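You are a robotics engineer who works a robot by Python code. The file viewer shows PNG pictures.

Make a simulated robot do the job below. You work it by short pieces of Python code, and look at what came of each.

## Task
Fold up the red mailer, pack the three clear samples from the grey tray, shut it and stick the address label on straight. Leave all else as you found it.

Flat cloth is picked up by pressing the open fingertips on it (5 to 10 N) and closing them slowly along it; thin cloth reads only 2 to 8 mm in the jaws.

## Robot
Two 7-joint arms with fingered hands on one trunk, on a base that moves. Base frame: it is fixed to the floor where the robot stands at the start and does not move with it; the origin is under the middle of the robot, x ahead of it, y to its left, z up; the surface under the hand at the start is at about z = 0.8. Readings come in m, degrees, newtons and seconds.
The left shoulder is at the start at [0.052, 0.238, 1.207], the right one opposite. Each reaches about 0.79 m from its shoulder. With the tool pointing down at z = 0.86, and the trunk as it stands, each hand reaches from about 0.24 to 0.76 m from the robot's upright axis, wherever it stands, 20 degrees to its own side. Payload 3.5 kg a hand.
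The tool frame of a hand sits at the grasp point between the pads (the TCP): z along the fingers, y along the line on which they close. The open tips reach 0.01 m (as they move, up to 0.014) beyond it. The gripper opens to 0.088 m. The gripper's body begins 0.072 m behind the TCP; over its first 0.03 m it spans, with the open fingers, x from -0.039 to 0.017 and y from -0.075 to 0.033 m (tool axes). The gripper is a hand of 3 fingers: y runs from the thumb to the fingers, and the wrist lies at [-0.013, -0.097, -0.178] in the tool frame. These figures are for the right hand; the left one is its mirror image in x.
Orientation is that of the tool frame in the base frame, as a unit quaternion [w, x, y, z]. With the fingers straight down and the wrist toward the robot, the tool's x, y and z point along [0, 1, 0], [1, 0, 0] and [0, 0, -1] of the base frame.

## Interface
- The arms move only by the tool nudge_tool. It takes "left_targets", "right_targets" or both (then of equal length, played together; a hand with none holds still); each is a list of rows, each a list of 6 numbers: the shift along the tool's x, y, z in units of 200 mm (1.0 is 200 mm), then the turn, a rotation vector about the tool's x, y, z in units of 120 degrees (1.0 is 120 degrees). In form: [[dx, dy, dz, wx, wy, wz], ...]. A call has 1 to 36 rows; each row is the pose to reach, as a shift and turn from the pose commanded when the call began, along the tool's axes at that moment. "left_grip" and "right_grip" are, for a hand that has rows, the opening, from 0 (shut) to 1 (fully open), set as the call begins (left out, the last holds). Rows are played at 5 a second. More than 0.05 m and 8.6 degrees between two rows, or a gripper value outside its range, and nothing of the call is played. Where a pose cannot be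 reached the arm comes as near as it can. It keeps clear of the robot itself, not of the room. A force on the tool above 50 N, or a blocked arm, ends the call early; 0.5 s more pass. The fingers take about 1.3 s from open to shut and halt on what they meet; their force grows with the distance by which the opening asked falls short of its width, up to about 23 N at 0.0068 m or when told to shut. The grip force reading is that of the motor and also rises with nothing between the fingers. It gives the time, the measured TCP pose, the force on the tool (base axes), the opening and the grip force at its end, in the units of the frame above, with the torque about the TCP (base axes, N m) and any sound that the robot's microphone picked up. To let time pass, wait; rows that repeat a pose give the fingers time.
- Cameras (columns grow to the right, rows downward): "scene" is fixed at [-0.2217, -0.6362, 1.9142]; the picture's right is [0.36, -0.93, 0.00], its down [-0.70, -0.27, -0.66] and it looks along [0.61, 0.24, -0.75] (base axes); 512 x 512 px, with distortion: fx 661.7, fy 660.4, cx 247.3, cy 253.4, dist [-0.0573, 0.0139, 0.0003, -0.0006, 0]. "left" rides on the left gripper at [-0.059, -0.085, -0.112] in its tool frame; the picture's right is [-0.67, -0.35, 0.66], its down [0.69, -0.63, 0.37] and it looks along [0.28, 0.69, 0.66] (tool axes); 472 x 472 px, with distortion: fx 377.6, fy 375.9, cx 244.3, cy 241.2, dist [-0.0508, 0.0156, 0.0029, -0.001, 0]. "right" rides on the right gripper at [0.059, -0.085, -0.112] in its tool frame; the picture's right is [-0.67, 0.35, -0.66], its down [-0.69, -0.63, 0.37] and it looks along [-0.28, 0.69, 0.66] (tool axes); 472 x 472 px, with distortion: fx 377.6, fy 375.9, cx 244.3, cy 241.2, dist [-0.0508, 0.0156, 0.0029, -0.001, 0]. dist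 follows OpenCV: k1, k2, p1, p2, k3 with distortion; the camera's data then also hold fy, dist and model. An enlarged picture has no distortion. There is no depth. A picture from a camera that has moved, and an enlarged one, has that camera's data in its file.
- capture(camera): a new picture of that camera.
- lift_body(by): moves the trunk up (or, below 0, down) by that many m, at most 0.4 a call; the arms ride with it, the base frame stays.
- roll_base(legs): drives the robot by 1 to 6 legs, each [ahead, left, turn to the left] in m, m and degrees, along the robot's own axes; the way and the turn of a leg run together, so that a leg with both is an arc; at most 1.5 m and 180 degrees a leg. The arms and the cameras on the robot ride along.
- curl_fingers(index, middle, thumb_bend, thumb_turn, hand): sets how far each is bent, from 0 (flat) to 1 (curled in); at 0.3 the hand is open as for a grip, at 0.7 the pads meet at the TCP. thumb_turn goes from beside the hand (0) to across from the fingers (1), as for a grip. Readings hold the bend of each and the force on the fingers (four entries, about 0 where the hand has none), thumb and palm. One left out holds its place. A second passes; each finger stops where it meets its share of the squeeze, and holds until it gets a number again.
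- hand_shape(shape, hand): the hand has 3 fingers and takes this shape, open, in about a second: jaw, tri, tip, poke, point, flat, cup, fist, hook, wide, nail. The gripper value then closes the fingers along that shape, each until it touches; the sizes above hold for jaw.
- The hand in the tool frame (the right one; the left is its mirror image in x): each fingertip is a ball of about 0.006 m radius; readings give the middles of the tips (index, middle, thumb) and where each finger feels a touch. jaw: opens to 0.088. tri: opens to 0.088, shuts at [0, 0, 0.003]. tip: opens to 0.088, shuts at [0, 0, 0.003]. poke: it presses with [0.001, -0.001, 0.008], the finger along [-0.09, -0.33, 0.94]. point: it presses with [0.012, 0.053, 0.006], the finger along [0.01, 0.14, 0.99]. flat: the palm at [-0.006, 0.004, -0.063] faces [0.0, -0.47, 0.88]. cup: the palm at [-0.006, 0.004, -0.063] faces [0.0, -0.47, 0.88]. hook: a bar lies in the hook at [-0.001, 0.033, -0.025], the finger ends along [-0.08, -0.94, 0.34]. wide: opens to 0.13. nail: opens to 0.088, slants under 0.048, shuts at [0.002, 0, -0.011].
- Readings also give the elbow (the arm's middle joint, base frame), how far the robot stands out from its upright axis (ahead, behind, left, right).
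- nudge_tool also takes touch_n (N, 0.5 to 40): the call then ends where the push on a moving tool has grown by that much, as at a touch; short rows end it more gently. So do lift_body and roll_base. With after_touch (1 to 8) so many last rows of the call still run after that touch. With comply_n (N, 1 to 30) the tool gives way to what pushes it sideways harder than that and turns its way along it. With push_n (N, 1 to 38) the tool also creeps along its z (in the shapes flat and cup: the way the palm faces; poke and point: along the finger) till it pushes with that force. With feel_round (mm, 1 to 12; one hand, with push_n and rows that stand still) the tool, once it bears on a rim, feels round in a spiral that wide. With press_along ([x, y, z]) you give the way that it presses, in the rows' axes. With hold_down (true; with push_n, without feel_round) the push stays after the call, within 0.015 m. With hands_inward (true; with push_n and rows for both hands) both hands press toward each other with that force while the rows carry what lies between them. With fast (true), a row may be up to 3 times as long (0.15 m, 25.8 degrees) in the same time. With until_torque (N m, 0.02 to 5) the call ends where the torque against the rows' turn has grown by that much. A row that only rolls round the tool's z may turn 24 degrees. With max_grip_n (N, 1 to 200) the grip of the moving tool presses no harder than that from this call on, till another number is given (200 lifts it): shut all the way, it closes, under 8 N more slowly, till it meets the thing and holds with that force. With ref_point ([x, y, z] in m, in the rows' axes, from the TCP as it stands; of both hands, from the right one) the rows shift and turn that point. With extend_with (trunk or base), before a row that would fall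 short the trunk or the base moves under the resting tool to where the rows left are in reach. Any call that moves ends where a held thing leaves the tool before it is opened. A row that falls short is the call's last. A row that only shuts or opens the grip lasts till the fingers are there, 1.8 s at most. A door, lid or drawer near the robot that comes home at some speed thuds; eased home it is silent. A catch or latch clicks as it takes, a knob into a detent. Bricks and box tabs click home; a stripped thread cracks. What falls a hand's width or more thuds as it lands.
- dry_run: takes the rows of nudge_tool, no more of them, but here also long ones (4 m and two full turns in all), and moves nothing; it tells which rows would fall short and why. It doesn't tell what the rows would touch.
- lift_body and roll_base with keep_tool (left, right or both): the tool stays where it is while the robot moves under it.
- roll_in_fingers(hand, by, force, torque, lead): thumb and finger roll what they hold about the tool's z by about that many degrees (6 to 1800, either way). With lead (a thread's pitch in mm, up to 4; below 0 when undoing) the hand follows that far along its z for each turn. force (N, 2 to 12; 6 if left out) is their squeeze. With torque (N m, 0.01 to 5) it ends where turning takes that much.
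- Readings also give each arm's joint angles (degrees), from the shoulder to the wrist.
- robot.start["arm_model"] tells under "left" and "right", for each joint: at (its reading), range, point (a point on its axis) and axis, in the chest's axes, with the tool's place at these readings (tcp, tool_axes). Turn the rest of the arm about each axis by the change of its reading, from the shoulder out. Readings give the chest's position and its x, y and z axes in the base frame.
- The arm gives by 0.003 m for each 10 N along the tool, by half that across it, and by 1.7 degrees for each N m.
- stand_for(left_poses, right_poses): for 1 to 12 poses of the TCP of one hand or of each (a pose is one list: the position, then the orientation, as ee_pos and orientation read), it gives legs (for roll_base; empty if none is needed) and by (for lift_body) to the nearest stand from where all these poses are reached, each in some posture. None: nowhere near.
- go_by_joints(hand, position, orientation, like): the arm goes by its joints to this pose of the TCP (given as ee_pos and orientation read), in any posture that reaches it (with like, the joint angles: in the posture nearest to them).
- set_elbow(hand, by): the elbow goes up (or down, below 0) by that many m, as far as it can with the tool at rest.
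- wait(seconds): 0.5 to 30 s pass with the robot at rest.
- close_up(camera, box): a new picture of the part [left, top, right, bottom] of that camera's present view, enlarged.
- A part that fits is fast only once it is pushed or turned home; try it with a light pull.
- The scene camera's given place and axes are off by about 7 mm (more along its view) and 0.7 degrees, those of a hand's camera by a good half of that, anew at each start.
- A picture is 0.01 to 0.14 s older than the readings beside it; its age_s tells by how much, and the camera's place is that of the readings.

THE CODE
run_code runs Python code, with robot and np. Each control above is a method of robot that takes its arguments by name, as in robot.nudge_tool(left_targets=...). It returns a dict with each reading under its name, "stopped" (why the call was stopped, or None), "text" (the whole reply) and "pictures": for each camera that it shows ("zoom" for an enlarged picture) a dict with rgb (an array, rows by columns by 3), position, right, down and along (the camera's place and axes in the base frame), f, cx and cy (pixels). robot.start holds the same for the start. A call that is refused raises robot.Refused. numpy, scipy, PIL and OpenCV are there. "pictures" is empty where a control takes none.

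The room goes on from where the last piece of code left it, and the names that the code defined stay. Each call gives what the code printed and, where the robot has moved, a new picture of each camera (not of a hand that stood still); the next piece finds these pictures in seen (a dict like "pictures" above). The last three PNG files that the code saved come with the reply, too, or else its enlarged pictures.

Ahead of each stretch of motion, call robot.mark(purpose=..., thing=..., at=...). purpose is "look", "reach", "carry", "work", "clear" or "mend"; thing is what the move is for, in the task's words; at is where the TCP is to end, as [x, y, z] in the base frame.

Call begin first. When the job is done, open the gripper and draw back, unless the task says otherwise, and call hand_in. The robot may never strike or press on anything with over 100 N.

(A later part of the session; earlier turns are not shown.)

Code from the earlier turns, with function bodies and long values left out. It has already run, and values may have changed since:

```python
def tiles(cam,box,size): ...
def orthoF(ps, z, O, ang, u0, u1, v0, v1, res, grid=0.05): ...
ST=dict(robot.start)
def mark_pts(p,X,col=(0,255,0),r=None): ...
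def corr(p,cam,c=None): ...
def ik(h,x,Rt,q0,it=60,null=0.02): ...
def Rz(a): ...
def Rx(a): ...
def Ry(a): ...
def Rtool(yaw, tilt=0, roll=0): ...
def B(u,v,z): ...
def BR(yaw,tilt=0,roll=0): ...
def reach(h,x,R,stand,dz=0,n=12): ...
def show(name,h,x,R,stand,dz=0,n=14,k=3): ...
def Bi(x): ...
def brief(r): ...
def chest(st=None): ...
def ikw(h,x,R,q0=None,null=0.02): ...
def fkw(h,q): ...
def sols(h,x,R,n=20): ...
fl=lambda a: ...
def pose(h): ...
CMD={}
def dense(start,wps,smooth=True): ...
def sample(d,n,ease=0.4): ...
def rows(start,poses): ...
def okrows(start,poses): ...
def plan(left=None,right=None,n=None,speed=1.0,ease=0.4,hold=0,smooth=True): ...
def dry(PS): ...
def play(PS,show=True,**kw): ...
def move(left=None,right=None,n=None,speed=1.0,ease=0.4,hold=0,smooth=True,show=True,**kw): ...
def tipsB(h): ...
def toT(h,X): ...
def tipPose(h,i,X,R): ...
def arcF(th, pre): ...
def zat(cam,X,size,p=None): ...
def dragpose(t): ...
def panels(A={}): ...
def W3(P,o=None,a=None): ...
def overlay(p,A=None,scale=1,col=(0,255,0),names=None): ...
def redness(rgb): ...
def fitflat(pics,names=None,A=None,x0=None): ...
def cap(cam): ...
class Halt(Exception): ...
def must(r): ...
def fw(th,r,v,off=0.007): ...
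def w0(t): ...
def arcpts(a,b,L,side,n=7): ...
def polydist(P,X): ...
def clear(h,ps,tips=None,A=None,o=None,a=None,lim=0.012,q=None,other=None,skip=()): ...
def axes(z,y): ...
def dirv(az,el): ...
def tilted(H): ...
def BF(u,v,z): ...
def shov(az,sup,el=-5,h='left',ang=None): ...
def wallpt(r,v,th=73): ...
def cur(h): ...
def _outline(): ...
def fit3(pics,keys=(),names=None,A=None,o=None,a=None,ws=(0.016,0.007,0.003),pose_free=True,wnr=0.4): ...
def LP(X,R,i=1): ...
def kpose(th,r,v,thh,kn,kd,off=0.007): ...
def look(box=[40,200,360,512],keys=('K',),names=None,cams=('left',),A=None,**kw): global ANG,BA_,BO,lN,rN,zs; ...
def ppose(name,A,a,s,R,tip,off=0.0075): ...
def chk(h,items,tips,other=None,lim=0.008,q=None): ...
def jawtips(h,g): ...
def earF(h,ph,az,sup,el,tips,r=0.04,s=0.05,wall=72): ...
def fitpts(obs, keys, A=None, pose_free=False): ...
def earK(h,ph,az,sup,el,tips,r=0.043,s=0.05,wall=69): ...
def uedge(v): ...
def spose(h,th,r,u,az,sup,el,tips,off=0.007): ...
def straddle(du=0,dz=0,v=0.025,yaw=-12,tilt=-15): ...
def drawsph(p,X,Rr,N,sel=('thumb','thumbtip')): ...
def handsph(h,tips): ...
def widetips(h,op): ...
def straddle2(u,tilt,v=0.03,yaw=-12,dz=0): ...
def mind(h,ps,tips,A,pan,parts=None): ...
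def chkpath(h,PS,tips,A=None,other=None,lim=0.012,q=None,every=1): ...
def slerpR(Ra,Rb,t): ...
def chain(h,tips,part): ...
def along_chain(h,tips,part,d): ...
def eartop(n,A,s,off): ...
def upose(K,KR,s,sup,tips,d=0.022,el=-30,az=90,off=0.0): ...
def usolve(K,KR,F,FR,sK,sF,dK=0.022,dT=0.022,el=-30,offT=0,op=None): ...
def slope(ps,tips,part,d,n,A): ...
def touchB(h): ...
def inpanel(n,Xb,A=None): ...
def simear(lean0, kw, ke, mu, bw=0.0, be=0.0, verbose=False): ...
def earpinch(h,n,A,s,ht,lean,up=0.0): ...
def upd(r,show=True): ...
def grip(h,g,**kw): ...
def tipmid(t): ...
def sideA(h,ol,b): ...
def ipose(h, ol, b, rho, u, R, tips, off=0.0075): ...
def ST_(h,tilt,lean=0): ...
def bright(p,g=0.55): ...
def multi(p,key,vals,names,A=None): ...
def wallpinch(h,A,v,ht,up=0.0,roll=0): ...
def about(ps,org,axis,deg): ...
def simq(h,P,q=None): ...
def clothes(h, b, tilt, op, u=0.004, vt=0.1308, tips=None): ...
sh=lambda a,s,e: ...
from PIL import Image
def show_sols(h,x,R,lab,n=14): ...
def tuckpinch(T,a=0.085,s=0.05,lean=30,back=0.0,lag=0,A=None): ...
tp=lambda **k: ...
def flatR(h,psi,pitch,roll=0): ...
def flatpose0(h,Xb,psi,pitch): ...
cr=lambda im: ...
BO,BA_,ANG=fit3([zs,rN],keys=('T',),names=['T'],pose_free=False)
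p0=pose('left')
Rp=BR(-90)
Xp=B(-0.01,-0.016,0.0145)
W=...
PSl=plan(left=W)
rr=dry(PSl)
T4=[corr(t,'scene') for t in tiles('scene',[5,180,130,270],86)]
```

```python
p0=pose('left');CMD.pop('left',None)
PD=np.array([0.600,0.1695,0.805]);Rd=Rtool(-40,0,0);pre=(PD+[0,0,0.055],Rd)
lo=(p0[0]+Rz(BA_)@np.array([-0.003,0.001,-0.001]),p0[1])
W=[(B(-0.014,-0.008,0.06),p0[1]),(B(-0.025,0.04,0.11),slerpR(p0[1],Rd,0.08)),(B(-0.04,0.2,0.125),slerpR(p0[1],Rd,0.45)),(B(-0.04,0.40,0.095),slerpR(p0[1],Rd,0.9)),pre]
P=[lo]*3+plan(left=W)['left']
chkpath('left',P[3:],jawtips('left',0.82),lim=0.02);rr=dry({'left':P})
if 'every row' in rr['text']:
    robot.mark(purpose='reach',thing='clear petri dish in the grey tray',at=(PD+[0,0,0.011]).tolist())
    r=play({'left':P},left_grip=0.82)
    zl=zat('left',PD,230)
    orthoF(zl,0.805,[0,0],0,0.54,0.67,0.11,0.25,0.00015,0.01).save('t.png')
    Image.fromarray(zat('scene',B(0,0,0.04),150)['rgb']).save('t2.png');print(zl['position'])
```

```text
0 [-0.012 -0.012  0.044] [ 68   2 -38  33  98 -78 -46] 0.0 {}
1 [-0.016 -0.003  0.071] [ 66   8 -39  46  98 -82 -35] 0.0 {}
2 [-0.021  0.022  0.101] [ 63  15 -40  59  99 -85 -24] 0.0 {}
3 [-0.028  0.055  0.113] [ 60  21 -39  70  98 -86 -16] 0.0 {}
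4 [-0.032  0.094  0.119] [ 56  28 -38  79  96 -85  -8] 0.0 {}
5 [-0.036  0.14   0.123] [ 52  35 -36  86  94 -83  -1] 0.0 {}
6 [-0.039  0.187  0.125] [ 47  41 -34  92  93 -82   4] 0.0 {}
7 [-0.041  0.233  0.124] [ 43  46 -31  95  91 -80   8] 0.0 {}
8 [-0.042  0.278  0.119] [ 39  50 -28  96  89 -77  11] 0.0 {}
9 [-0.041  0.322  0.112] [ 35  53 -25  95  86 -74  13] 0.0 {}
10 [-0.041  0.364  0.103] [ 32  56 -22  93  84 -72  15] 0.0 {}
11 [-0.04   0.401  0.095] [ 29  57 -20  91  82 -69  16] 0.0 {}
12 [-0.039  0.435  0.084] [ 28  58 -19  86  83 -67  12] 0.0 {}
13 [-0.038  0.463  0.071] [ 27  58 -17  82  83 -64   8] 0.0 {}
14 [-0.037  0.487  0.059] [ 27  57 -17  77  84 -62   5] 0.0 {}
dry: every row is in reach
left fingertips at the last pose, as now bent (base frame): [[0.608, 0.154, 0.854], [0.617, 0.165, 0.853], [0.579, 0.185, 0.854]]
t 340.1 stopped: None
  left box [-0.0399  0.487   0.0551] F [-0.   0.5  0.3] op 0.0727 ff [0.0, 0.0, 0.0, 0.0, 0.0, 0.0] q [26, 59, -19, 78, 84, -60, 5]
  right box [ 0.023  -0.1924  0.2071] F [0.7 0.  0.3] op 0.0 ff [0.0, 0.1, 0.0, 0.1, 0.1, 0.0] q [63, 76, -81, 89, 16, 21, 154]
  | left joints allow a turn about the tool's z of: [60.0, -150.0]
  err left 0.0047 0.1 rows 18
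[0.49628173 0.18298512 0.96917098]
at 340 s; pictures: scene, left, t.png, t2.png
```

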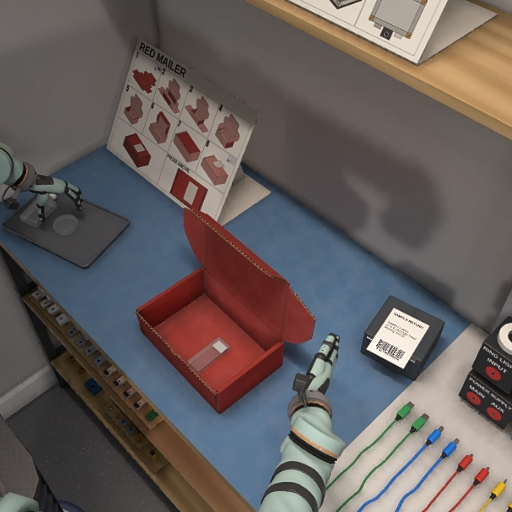

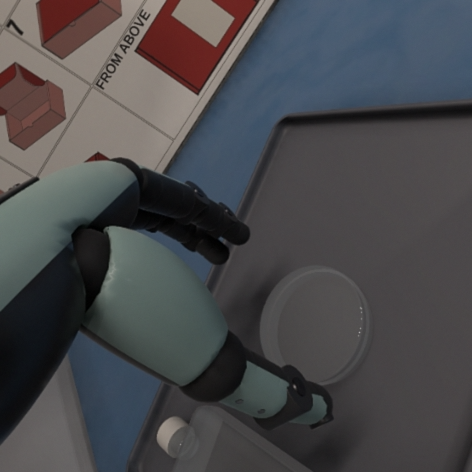

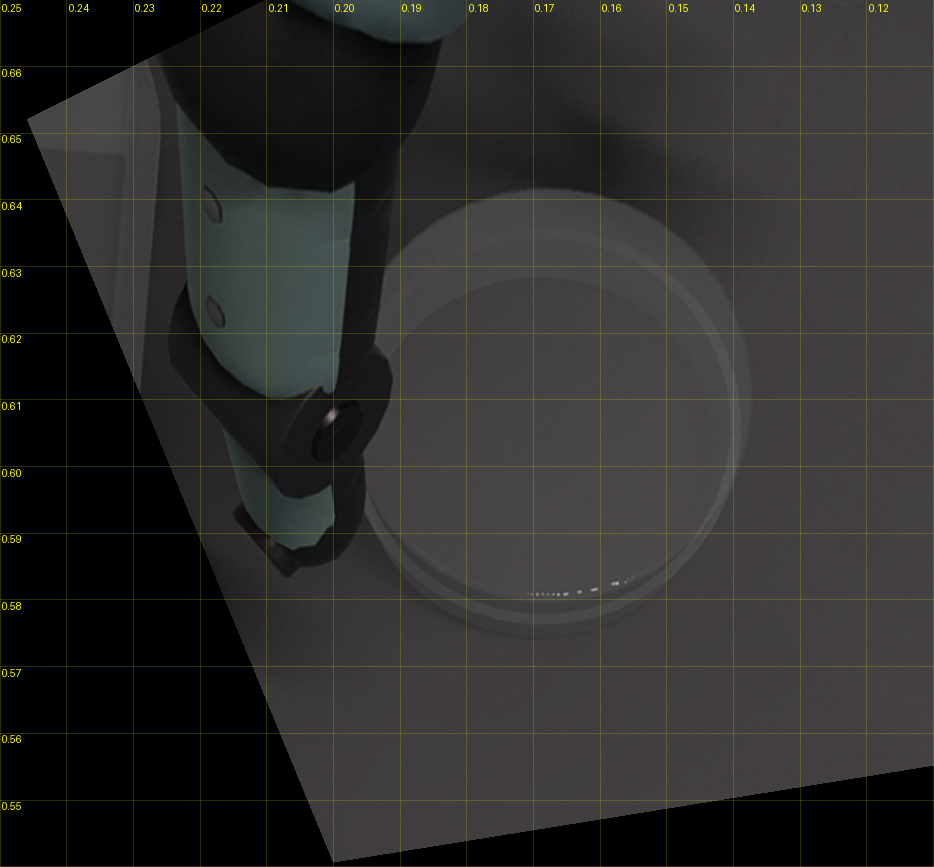

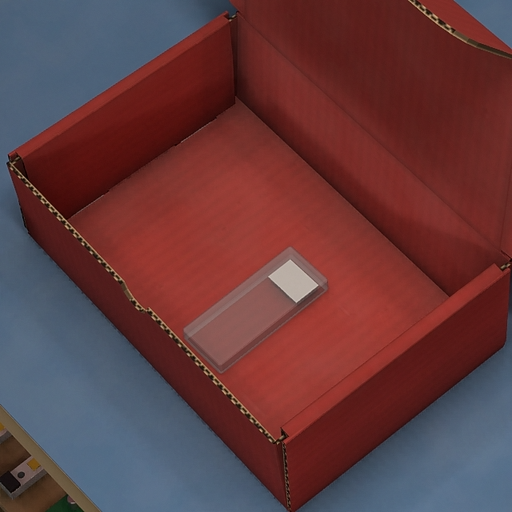

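```python
G=(np.array([0.601,0.1692,0.8155])-Rd@np.array([0.001,0,0]),Rd)
must(move(left=[G],n=4));must(grip('left',0,max_grip_n=8));print(ST['left_fingertips'])
zi=zat('scene',B(0,0,0.02),110)
orthoF(zi,0.804,BO,BA_,-0.09,0.09,-0.13,0.13,0.00025,0.01).save('t.png')
p0=pose('left');Rp=BR(-12);Xp=B(-0.003,-0.068,0.0145)
W=[(p0[0]+[0,0,0.03],p0[1]),(B(-0.04,0.40,0.095),Rp),(B(-0.035,0.15,0.115),Rp),(B(-0.018,0.0,0.105),Rp),(B(-0.005,-0.06,0.06),Rp),(Xp,Rp)]
PSl=plan(left=W)
chkpath('left',PSl['left'][7:],jawtips('left',0.75),lim=0.02,other=('right',pose('right'),None));rr=dry(PSl)
```

```text
t 341.9 stopped: None
  left box [-0.0345  0.4854  0.0147] F [0.1 0.9 0.4] op 0.0727 ff [0.1, 0.0, 0.0, 0.0, 0.1, 0.0] q [27, 54, -20, 71, 82, -56, -1]
  right box [ 0.0231 -0.1923  0.207 ] F [ 0.7 -0.1  0.3] op 0.0 ff [0.0, 0.0, 0.1, 0.1, 0.1, 0.1] q [63, 76, -81, 89, 16, 21, 154]
  | left joints allow a turn about the tool's z of: [50.0, -140.0]
  err left 0.0021 0.1 rows 4
t 343.6 stopped: None
  left box [-0.0346  0.4854  0.0149] F [0.  0.  0.3] op 0.0511 ff [4.2, 3.2, 0.1, 0.0, 7.1, 0.0] q [27, 54, -20, 71, 82, -56, -1]
  right box [ 0.0231 -0.1923  0.207 ] F [0.9 0.7 0.1] op 0.0 ff [0.1, 0.1, 0.0, 0.0, 0.1, 0.0] q [63, 76, -81, 89, 16, 21, 154]
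  | left_mean force: [0.19, -0.1, 0.04]
  | left_touch: [[-0.0055, 0.0283, 0.0042], [0.0092, 0.0268, 0.0039], [0.0002, -0.0284, 0.0027]]
  | right_mean force: [-0.08, -0.08, -0.35]
  | left joints allow a turn about the tool's z of: [50.0, -140.0]
[[-0.005, 0.0319, 0.0039], [0.01, 0.0307, 0.0027], [0.0005, -0.0321, 0.0019]]
0 [-0.039  0.227  0.113] [ 41  42 -33 104  62 -90  61] 0.0 {}
1 [-0.037  0.18   0.115] [ 44  36 -37 103  59 -94  66] 0.0 {}
2 [-0.034  0.134  0.115] [ 48  29 -40 100  57 -97  70] 0.0 {}
3 [-0.03   0.088  0.113] [ 51  23 -43  95  54 -98  74] 0.0 {}
4 [-0.025  0.044  0.11 ] [ 55  17 -45  88  51 -97  75] 0.0 {}
5 [-0.019  0.006  0.106] [ 58  11 -47  80  49 -95  76] 0.0 {}
6 [-0.012 -0.03   0.093] [ 62   5 -49  71  46 -89  76] 0.0 {}
7 [-0.006 -0.056  0.068] [ 64   0 -52  60  42 -81  74] 0.0 {}
8 [-0.004 -0.065  0.042] [ 65  -3 -54  52  39 -74  73] 0.0 {}
9 [-0.003 -0.068  0.014] [ 65  -5 -57  45  37 -67  71] 0.0 {'indextip-base': 4, 'middletip-base': 3, 'thumb-base': 19, 'thumbtip-base': 5, 'indextip-table': 6, 'middletip-table': 5, 'thumbtip-table': 7}
dry: every row is in reach
left fingertips at the last pose, as now bent (base frame): [[0.402, -0.366, 0.812], [0.411, -0.353, 0.813], [0.355, -0.322, 0.814]]
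at 344 s; pictures: scene, left, t.png
```

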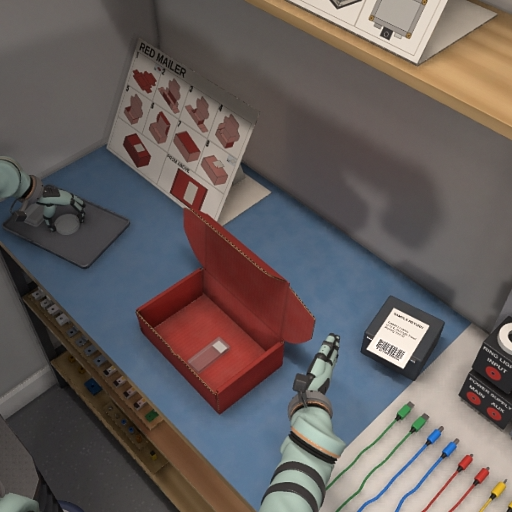

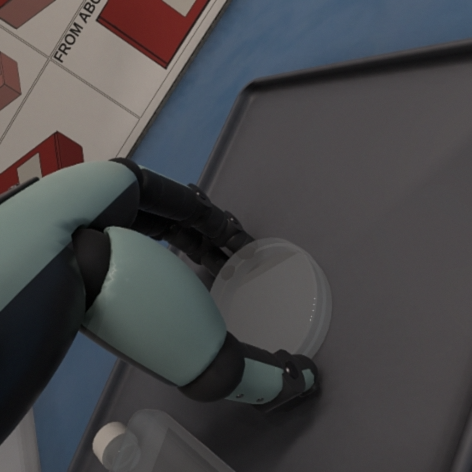

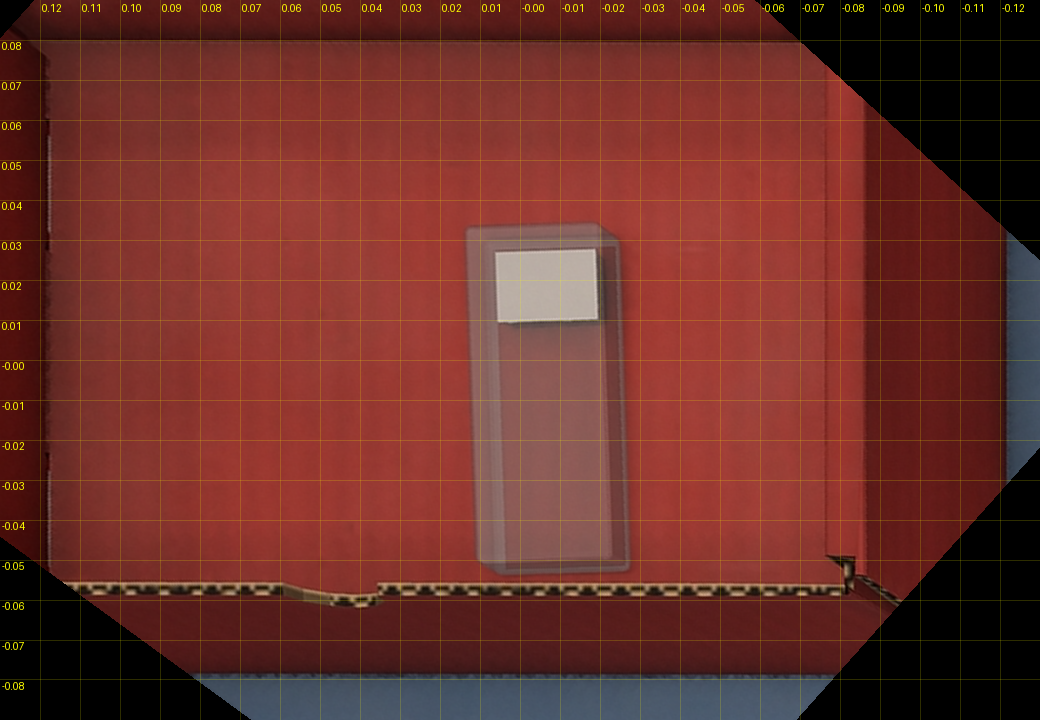

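```python
Xp=B(-0.003,-0.064,0.0138);W[-1]=(Xp,Rp);W[-2]=(B(-0.005,-0.058,0.06),Rp)
PSl=plan(left=W)
robot.mark(purpose='carry',thing='clear petri dish',at=Xp.tolist())
r=play(PSl)
T4=[corr(t,'scene') for t in tiles('scene',[5,180,130,270],86)]
orthoF(T4,0.805,[0,0],0,0.53,0.72,0.11,0.32,0.0003,0.01).save('t.png')
FK=np.array([0.612,0.2535,0.805]);Rf=Rtool(85.3,0,0)
p0=pose('left');pre=(FK+[0,0,0.065],Rf)
def yawR(a): return Rtool(a,0,0)
y0=BA_-12
W=[(B(-0.008,-0.058,0.06),p0[1]),(B(-0.02,-0.02,0.11),yawR(y0+3)),(B(-0.035,0.2,0.13),yawR(y0+40)),(B(-0.04,0.45,0.11),yawR(y0+95)),pre]
PSf=plan(left=W)
chkpath('left',PSf['left'],jawtips('left',0.85),lim=0.02,other=('right',pose('right'),None));rr=dry(PSf)
print(sols('left',FK+[0,0,0.014],Rf,n=20))
```

```text
t 347.5 stopped: None
  left box [-0.0053 -0.0656  0.0152] F [-0.7 -0.7  1.6] op 0.0506 ff [4.0, 3.3, 0.1, 0.0, 7.3, 0.1] q [65, -2, -61, 49, 41, -68, 74]
  right box [ 0.0234 -0.1948  0.2058] F [-0.   0.1  1.2] op 0.0 ff [0.0, 0.0, 0.0, 0.1, 0.1, 0.0] q [63, 76, -81, 89, 16, 21, 154]
  | left_touch: [[-0.0052, 0.0284, 0.0038], [0.0095, 0.0278, 0.0041], [-0.0002, -0.028, 0.0032]]
  | left joints allow a turn about the tool's z of: [50.0, -20.0]
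  err left 0.0031 0.2 rows 17
0 [-0.006 -0.063  0.041] [ 66   0 -59  55  43 -74  76] 0.0 {}
1 [-0.009 -0.055  0.068] [ 66   3 -57  62  46 -80  78] 0.0 {}
2 [-0.015 -0.036  0.099] [ 65   7 -55  71  49 -90  82] 0.0 {}
3 [-0.022 -0.01   0.113] [ 63  11 -53  79  52 -98  88] 0.0 {}
4 [-0.028  0.024  0.119] [  60   14  -51   86   53 -106   95] 0.0 {}
5 [-0.031  0.066  0.124] [  57   18  -48   91   55 -113  102] 0.0 {}
6 [-0.033  0.113  0.127] [  53   22  -44   96   57 -120  108] 0.0 {}
7 [-0.034  0.161  0.129] [  50   26  -41   99   59 -125  113] 0.0 {}
8 [-0.035  0.204  0.13 ] [  47   29  -37  101   61 -130  118] 0.0 {}
9 [-0.036  0.244  0.129] [  45   31  -33  101   62 -134  124] 0.0 {}
10 [-0.036  0.283  0.128] [  43   32  -30  100   63 -138  128] 0.0 {}
11 [-0.035  0.32   0.125] [  42   33  -26   98   64 -141  133] 0.0 {}
12 [-0.035  0.356  0.122] [  41   34  -23   94   64 -143  136] 0.0 {}
13 [-0.035  0.39   0.118] [  41   35  -20   91   63 -144  140] 0.0 {}
14 [-0.037  0.422  0.114] [  40   35  -17   87   63 -145  143] 0.0 {}
15 [-0.04   0.452  0.11 ] [  40   36  -14   83   62 -145  145] 0.0 {}
16 [-0.045  0.481  0.103] [  41   36  -12   78   60 -144  148] 0.0 {}
17 [-0.05   0.506  0.095] [  41   37  -11   73   59 -143  149] 0.0 {}
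18 [-0.055  0.53   0.086] [  42   38  -10   68   57 -140  150] 0.0 {}
19 [-0.06   0.55   0.077] [  43   39  -10   62   55 -137  151] 0.0 {}
20 [-0.064  0.567  0.069] [  44   39   -9   57   53 -134  151] 0.0 {}
dry: every row is in reach
left fingertips at the last pose, as now bent (base frame): [[0.621, 0.285, 0.866], [0.605, 0.286, 0.867], [0.609, 0.222, 0.868]]
[(44, [45, 22, 22, 48, 6, -114, 128], [-0.31, 0.37, 0.21]), (43, [45, 23, 19, 48, 10, -116, 129], [-0.31, 0.38, 0.21]), (41, [47, 18, 33, 48, -7, -110, 121], [-0.3, 0.35, 0.21]), (38, [50, 15, 42, 48, 95, 106, -131], [-0.29, 0.34, 0.21]), (34, [54, 11, 55, 48, -33, -99, 110], [-0.28, 0.32, 0.22]), (32, [76, 9, 115, 49, 42, 67, -118], [-0.23, 0.29, 0.3]), (32, [70, 54, -98, 49, -132, 91, -78], [-0.28, 0.46, 0.35]), (31, [74, 8, 108, 49, -93, -70, 98], [-0.24, 0.29, 0.29]), (30, [68, 7, 92, 49, -75, -78, 99], [-0.25, 0.29, 0.27]), (30, [64, 7, 83, 49, 67, 84, -128], [-0.26, 0.29, 0.25]), (29, [77, 9, 118, 49, 39, 66, -117], [-0.23, 0.29, 0.31]), (25, [79, 51, -122, 49, -110, 80, -73], [-0.27, 0.44, 0.37]), (21, [46, 43, -29, 48, 60, -117, 151], [-0.32, 0.44, 0.25]), (15, [62, 54, -79, 49, 92, -100, 157], [-0.3, 0.46, 0.32]), (15, [58, 53, -69, 49, 87, -104, 157], [-0.3, 0.46, 0.31]), (13, [61, 54, -77, 49, -151, 101, -86], [-0.3, 0.46, 0.32]), (9, [84, 47, -138, 48, -94, 73, -72], [-0.25, 0.42, 0.38])]
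at 347 s; pictures: scene, left, t.png
```

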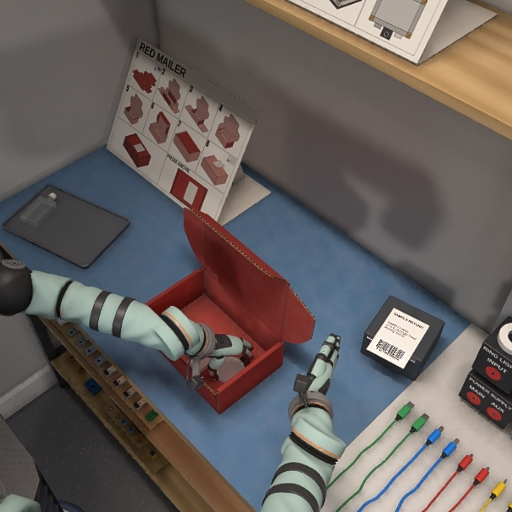

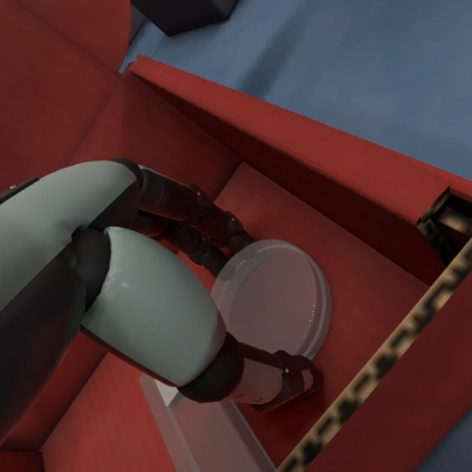

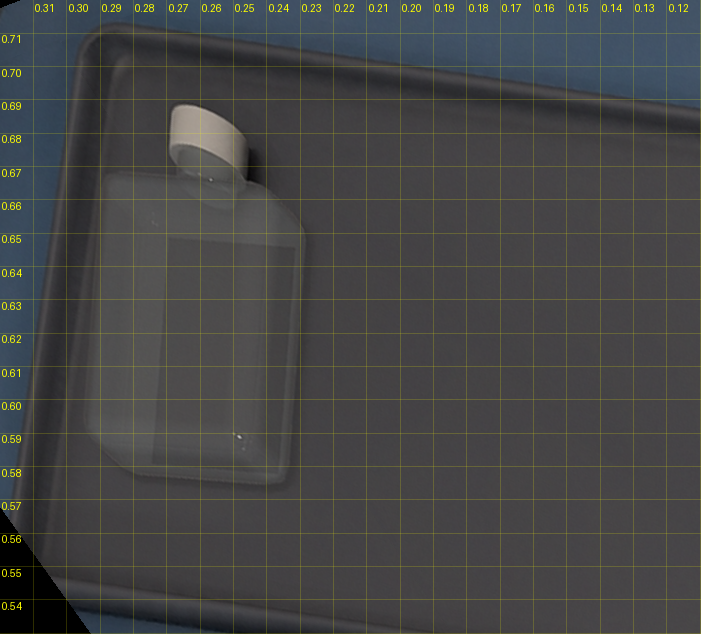

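```python
CMD.pop('left',None)
robot.mark(purpose='reach',thing='clear flask in the grey tray',at=(FK+[0,0,0.016]).tolist())
P=[p0]*3+PSf['left']
r=play({'left':P},left_grip=0.75)
zl=zat('left',FK,300)
orthoF(zl,0.805,[0,0],0,0.55,0.70,0.19,0.33,0.00018,0.01).save('t.png');print(zl['position'])
zi=zat('scene',B(0,0,0.02),110)
orthoF(zi,0.804,BO,BA_,-0.09,0.09,-0.13,0.13,0.0003,0.01).save('t2.png')
```

```text
t 353.5 stopped: None
  left box [-0.0658  0.5677  0.0681] F [-0.6 -0.5  0.1] op 0.0667 ff [0.0, 0.1, 0.0, 0.0, 0.0, 0.0] q [43, 41, -12, 58, 57, -135, 154]
  right box [ 0.0227 -0.1919  0.2063] F [ 0.1  0.2 -0.6] op 0.0 ff [0.1, 0.1, 0.1, 0.0, 0.0, 0.1] q [63, 76, -81, 89, 16, 21, 154]
  | left joints allow a turn about the tool's z of: [170.0, -30.0]
  err left 0.0019 0.4 rows 24
[0.65858931 0.16529533 0.98148585]
at 354 s; pictures: scene, left, t.png, t2.png
```

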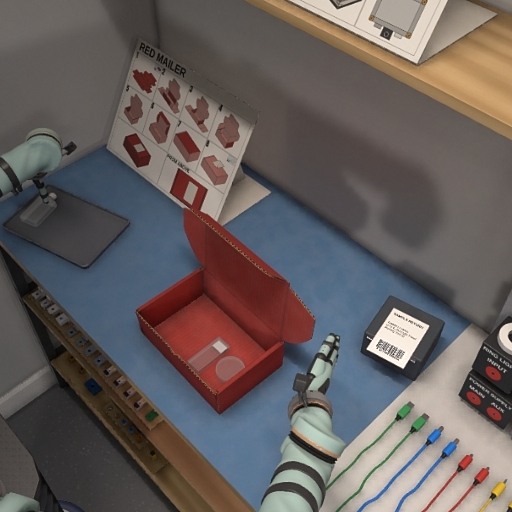

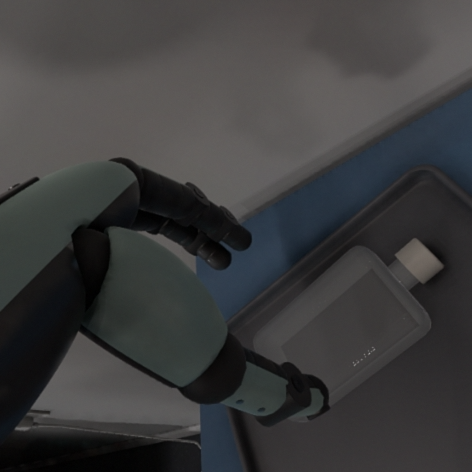

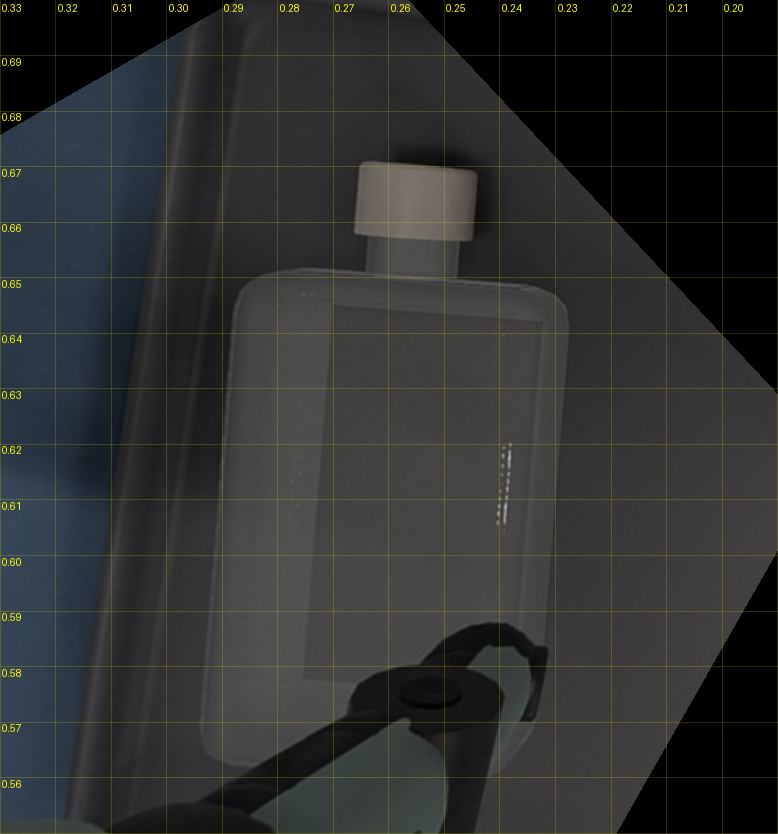

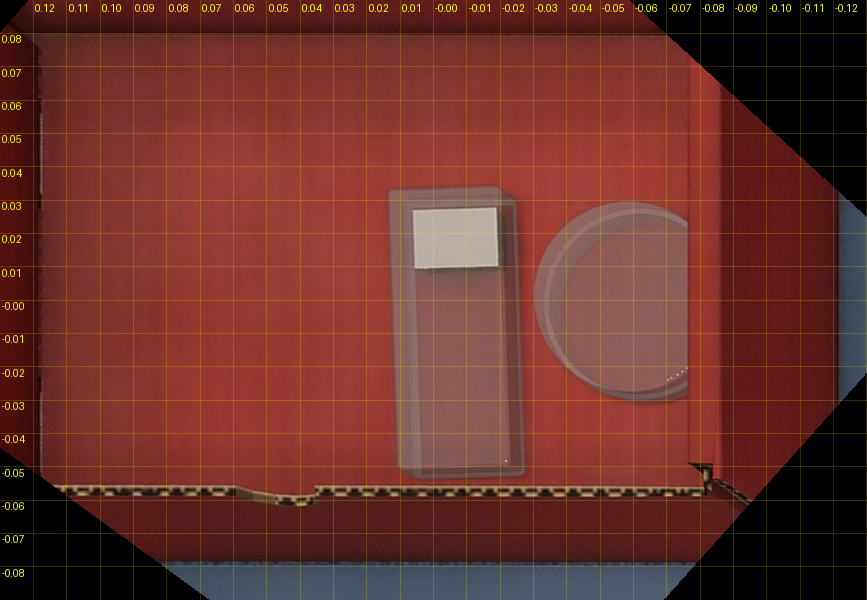

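```python
G=(np.array([0.614,0.2515,0.8215]),Rf)
must(move(left=[G],n=4));must(grip('left',0,max_grip_n=10));print(ST['left_fingertips'])
p0=pose('left')
for yw in(-70,-80,-90):
    ps=(B(0.006,0.056,0.0195),BR(yw));print(yw,sols('left',*ps,n=8)[:2],{k:v for k,v in clear('left',ps,jawtips('left',0.68),lim=0.012).items() if 'base' not in k and 'table' not in k})
Rp=BR(-80);Xp=B(0.006,0.056,0.0198);ye=BA_-80
W=[(p0[0]+[0,0,0.035],p0[1]),(B(-0.06,0.52,0.105),yawR(62)),(B(-0.05,0.38,0.125),yawR(5)),(B(-0.04,0.22,0.13),yawR(-55)),(B(-0.02,0.09,0.122),yawR(ye+6)),(B(0.0,0.058,0.075),Rp),(Xp,Rp)]
PSl=plan(left=W,ease=0.25)
chkpath('left',PSl['left'],jawtips('left',0.55),lim=0.02,every=2);rr=dry(PSl);print(len(PSl['left']))
```

```text
t 354.8 stopped: None
  left box [-0.06    0.5661  0.0207] F [-0.7 -0.1  0.4] op 0.0667 ff [0.0, 0.0, 0.0, 0.0, 0.0, 0.0] q [45, 39, -18, 48, 51, -120, 148]
  right box [ 0.0227 -0.1921  0.2063] F [ 0.  -0.5  0.4] op 0.0 ff [0.0, 0.0, 0.0, 0.1, 0.0, 0.1] q [63, 76, -81, 89, 16, 21, 154]
  | left joints allow a turn about the tool's z of: [160.0, -10.0]
  err left 0.0015 0.5 rows 4
t 356.1 stopped: None
  left box [-0.0601  0.566   0.0208] F [-0.1  0.4 -0.3] op 0.0506 ff [0.8, 0.1, 0.1, 0.0, 0.8, 0.0] q [45, 39, -18, 48, 51, -120, 148]
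  right box [ 0.0227 -0.1921  0.2063] F [-0.8 -0.1 -0.6] op 0.0 ff [0.0, 0.0, 0.0, 0.0, 0.0, 0.1] q [63, 76, -81, 89, 16, 21, 154]
  | left_mean force: [-0.09, -0.1, -0.17]
  | left_touch: [[-0.0048, 0.024, 0.0039], -, [0.0, -0.0277, 0.0033]]
  | right_mean force: [0.05, -0.09, 0.0]
  | left joints allow a turn about the tool's z of: [160.0, -10.0]
[[-0.0054, 0.029, 0.0044], [0.0093, 0.0301, 0.0033], [0.0002, -0.0339, 0.0025]]
-70 [(27, [56, 11, -33, 50, -137, 72, 113], [-0.27, 0.28, 0.23]), (24, [53, 1, -11, 50, 67, -83, -31], [-0.29, 0.24, 0.21])] {}
-80 [(39, [72, 18, -75, 41, -82, 57, 102], [-0.23, 0.29, 0.29]), (35, [63, 12, -43, 41, -120, 72, 99], [-0.25, 0.27, 0.25])] {}
-90 [(23, [73, 11, -66, 25, 131, -71, -60], [-0.24, 0.25, 0.29]), (23, [69, 7, -42, 25, -116, 78, 79], [-0.24, 0.24, 0.28])] {}
0 [-0.06   0.566  0.053] [  45   40  -14   54   54 -129  151] 0.0 {}
2 [-0.06   0.551  0.086] [  40   41  -11   68   57 -137  146] 0.0 {}
4 [-0.06   0.519  0.105] [  37   41  -10   81   60 -139  140] 0.0 {}
6 [-0.058  0.489  0.113] [  34   43  -13   90   61 -135  131] 0.0 {}
8 [-0.056  0.454  0.119] [  33   45  -16   97   61 -128  121] 0.0 {}
10 [-0.053  0.417  0.123] [  33   47  -19  102   60 -120  110] 0.0 {}
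12 [-0.05   0.378  0.125] [  33   48  -22  106   60 -111   97] 0.0 {}
14 [-0.048  0.338  0.127] [  34   49  -24  108   61 -102   83] 0.0 {}
16 [-0.046  0.298  0.129] [ 36  48 -27 108  64 -95  69] 0.0 {}
18 [-0.043  0.257  0.13 ] [ 39  46 -29 106  68 -89  54] 0.0 {}
20 [-0.04   0.216  0.13 ] [ 43  43 -32 102  74 -84  39] 0.0 {}
22 [-0.037  0.175  0.129] [ 47  39 -34  97  81 -82  23] 0.0 {}
24 [-0.034  0.135  0.127] [ 51  34 -36  89  88 -82   9] 0.0 {}
26 [-0.024  0.098  0.123] [ 57  28 -38  78  96 -84  -7] 0.0 {}
28 [-0.001  0.059  0.081] [ 61  17 -38  57  97 -82 -25] 0.0 {'thumb-SL': 19, 'thumbtip-SL': 18, 'thumb-IL': 19, 'thumbtip-IL': 18}
30 [0.006 0.056 0.02 ] [ 61  10 -37  41  95 -75 -41] 0.0 {'indextip-base': 9, 'middletip-base': 9, 'thumbtip-base': 9, 'thumb-SL': 18, 'thumb-IL': 17, 'thumbtip-IL': 20, 'indextip-table': 11, 'middletip-table': 11, 'thumbtip-table': 12}
dry: every row is in reach
left fingertips at the last pose, as now bent (base frame): [[0.434, -0.261, 0.82], [0.447, -0.266, 0.821], [0.456, -0.202, 0.821]]
31
at 356 s; pictures: scene, left
```

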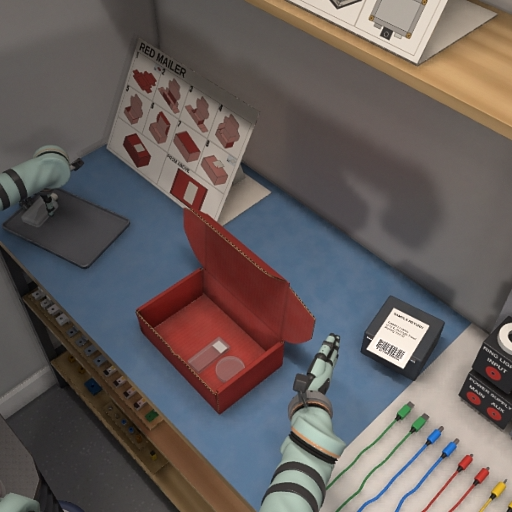

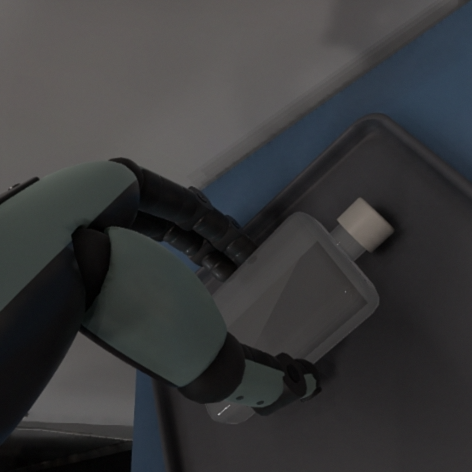

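```python
r=robot.capture(camera='left');print(r['text'][:1500])
orthoF(corr(r['pictures']['left'],'left'),0.806,[0,0],0,0.55,0.70,0.19,0.33,0.00022,0.01).save('t.png')
```

```text
taken
at 356 s; pictures: t.png
```

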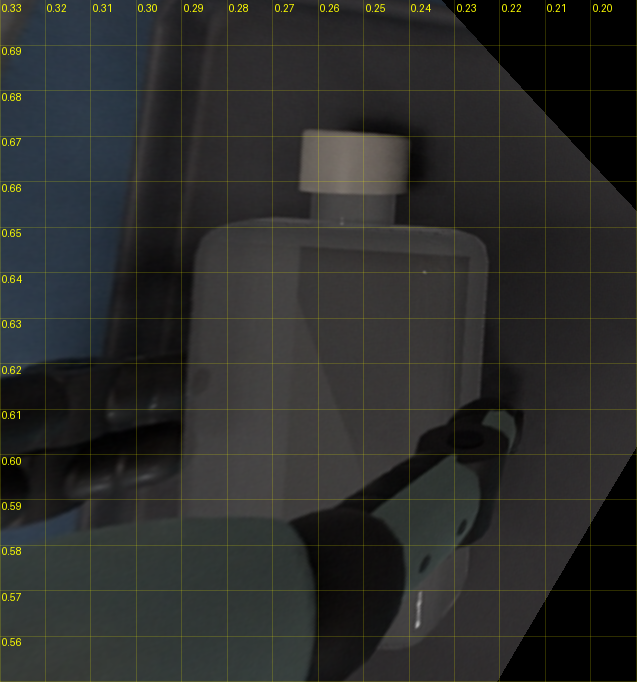

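```python
robot.mark(purpose='carry',thing='clear flask',at=Xp.tolist())
r=must(play({'left':[(p0[0]+[0,0,0.003],p0[1]),(p0[0]+[0,0,0.018],p0[1])]}))
if r['left_finger forces'][4]>4:
    W[-1]=(B(0.006,0.053,0.0195),Rp);W[-2]=(B(0.0,0.055,0.075),Rp)
    r=play(plan(left=W,ease=0.25))
    zi=zat('scene',B(0,0,0.02),110)
    orthoF(zi,0.804,BO,BA_,-0.09,0.09,-0.13,0.13,0.0003,0.01).save('t2.png')
```

```text
t 357.1 stopped: None
  left box [-0.0595  0.5658  0.0388] F [0.5 0.  0.3] op 0.0462 ff [5.6, 3.9, 0.1, 0.0, 9.7, 0.1] q [45, 39, -15, 52, 52, -126, 150]
  right box [ 0.0227 -0.1922  0.2062] F [-0.6  0.5 -0.3] op 0.0 ff [0.1, 0.1, 0.1, 0.0, 0.1, 0.0] q [63, 76, -81, 89, 16, 21, 154]
  | left_touch: [[-0.0047, 0.0252, 0.0022], [0.0092, 0.0238, 0.0036], [0.0001, -0.0269, 0.0032]]
  | left joints allow a turn about the tool's z of: [160.0, -20.0]
  err left 0.0006 0.0 rows 2
t 364.3 stopped: None
  left box [0.0047 0.0556 0.0225] F [ 0.8  0.8 -0.2] op 0.046 ff [5.9, 3.8, 0.1, 0.0, 9.8, 0.1] q [60, 11, -37, 43, 95, -75, -39]
  right box [ 0.0223 -0.1943  0.2059] F [ 0.3  0.3 -0.5] op 0.0 ff [0.0, 0.0, 0.0, 0.0, 0.0, 0.2] q [63, 76, -81, 89, 16, 21, 154]
  | left_touch: [[-0.0055, 0.0248, 0.0029], [0.0086, 0.0254, 0.0035], [0.0002, -0.0266, 0.0018]]
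  | left joints allow a turn about the tool's z of: [10.0, -140.0]
  err left 0.0042 0.4 rows 30
at 364 s; pictures: scene, left, t2.png
```

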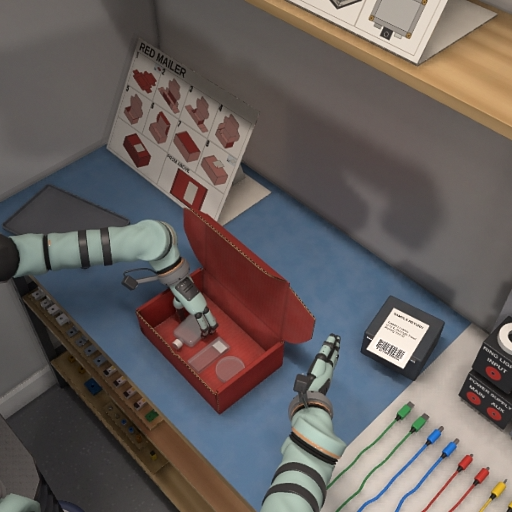

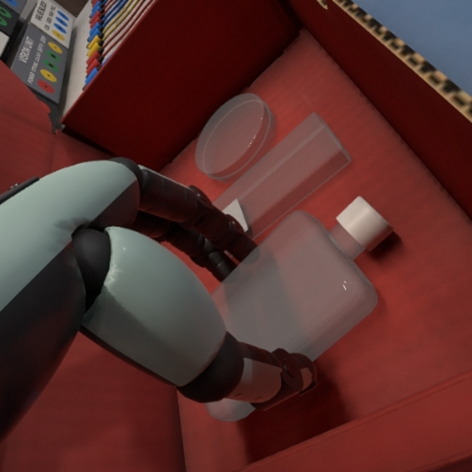

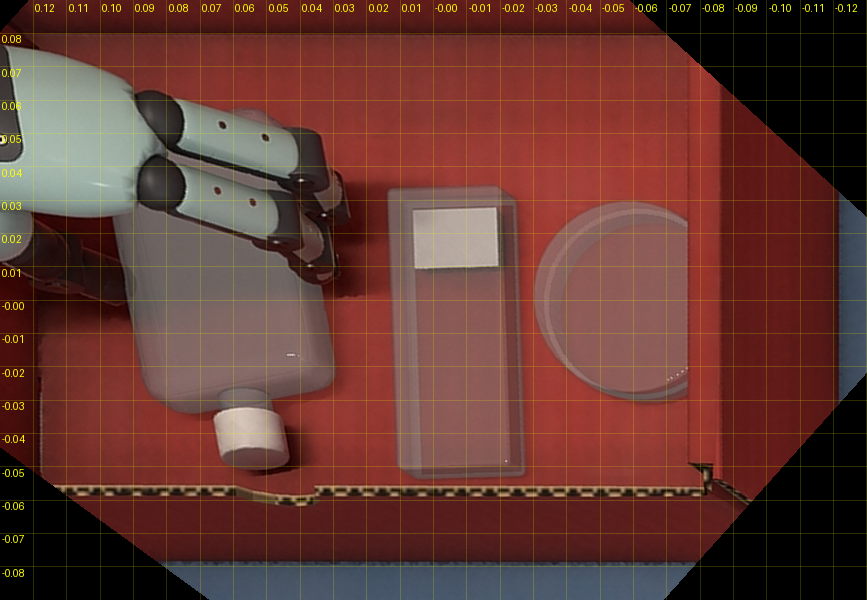

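```python
pr=pose('right');fv=np.array([0,0.88,0.47]);fv/=np.linalg.norm(fv);nv=np.array([0,-fv[2],fv[1]]);xv=np.array([1.,0,0])
def hp(ps,f,n,x): return ps[0]+ps[1]@(f*fv+n*nv+x*xv)
zz=zat('scene',hp(pr,0.01,-0.056,0.01),90)
pts=[hp(pr,f,-0.0565,x) for f,x in((0.0607,0.0096),(0.071,-0.0099),(0.0233,0.0335))]
im=bright(zz,0.7);im={**im,'rgb':mark_pts(im,pts,(0,255,0),0.006)}
im={**im,'rgb':mark_pts(im,[hp(pr,f,-0.0505,-0.01) for f in np.arange(-0.03,0.071,0.02)],(255,255,0))}
Image.fromarray(im['rgb']).resize((1024,1024),Image.LANCZOS).save('t.png')
d=pr[1].T@(zz['position']-pr[0]);d/=np.linalg.norm(d);print('view dir f,n,x',d@fv,d@nv,d@xv)
print(ST['right_fingertips'])
```

```text
view dir f,n,x -0.7734809885086213 -0.2089613833109871 0.5983830718699225
[[0.0096, 0.0804, -0.0213], [-0.0099, 0.0894, -0.0162], [0.0335, 0.0475, -0.0393]]
at 364 s; pictures: t.png
```

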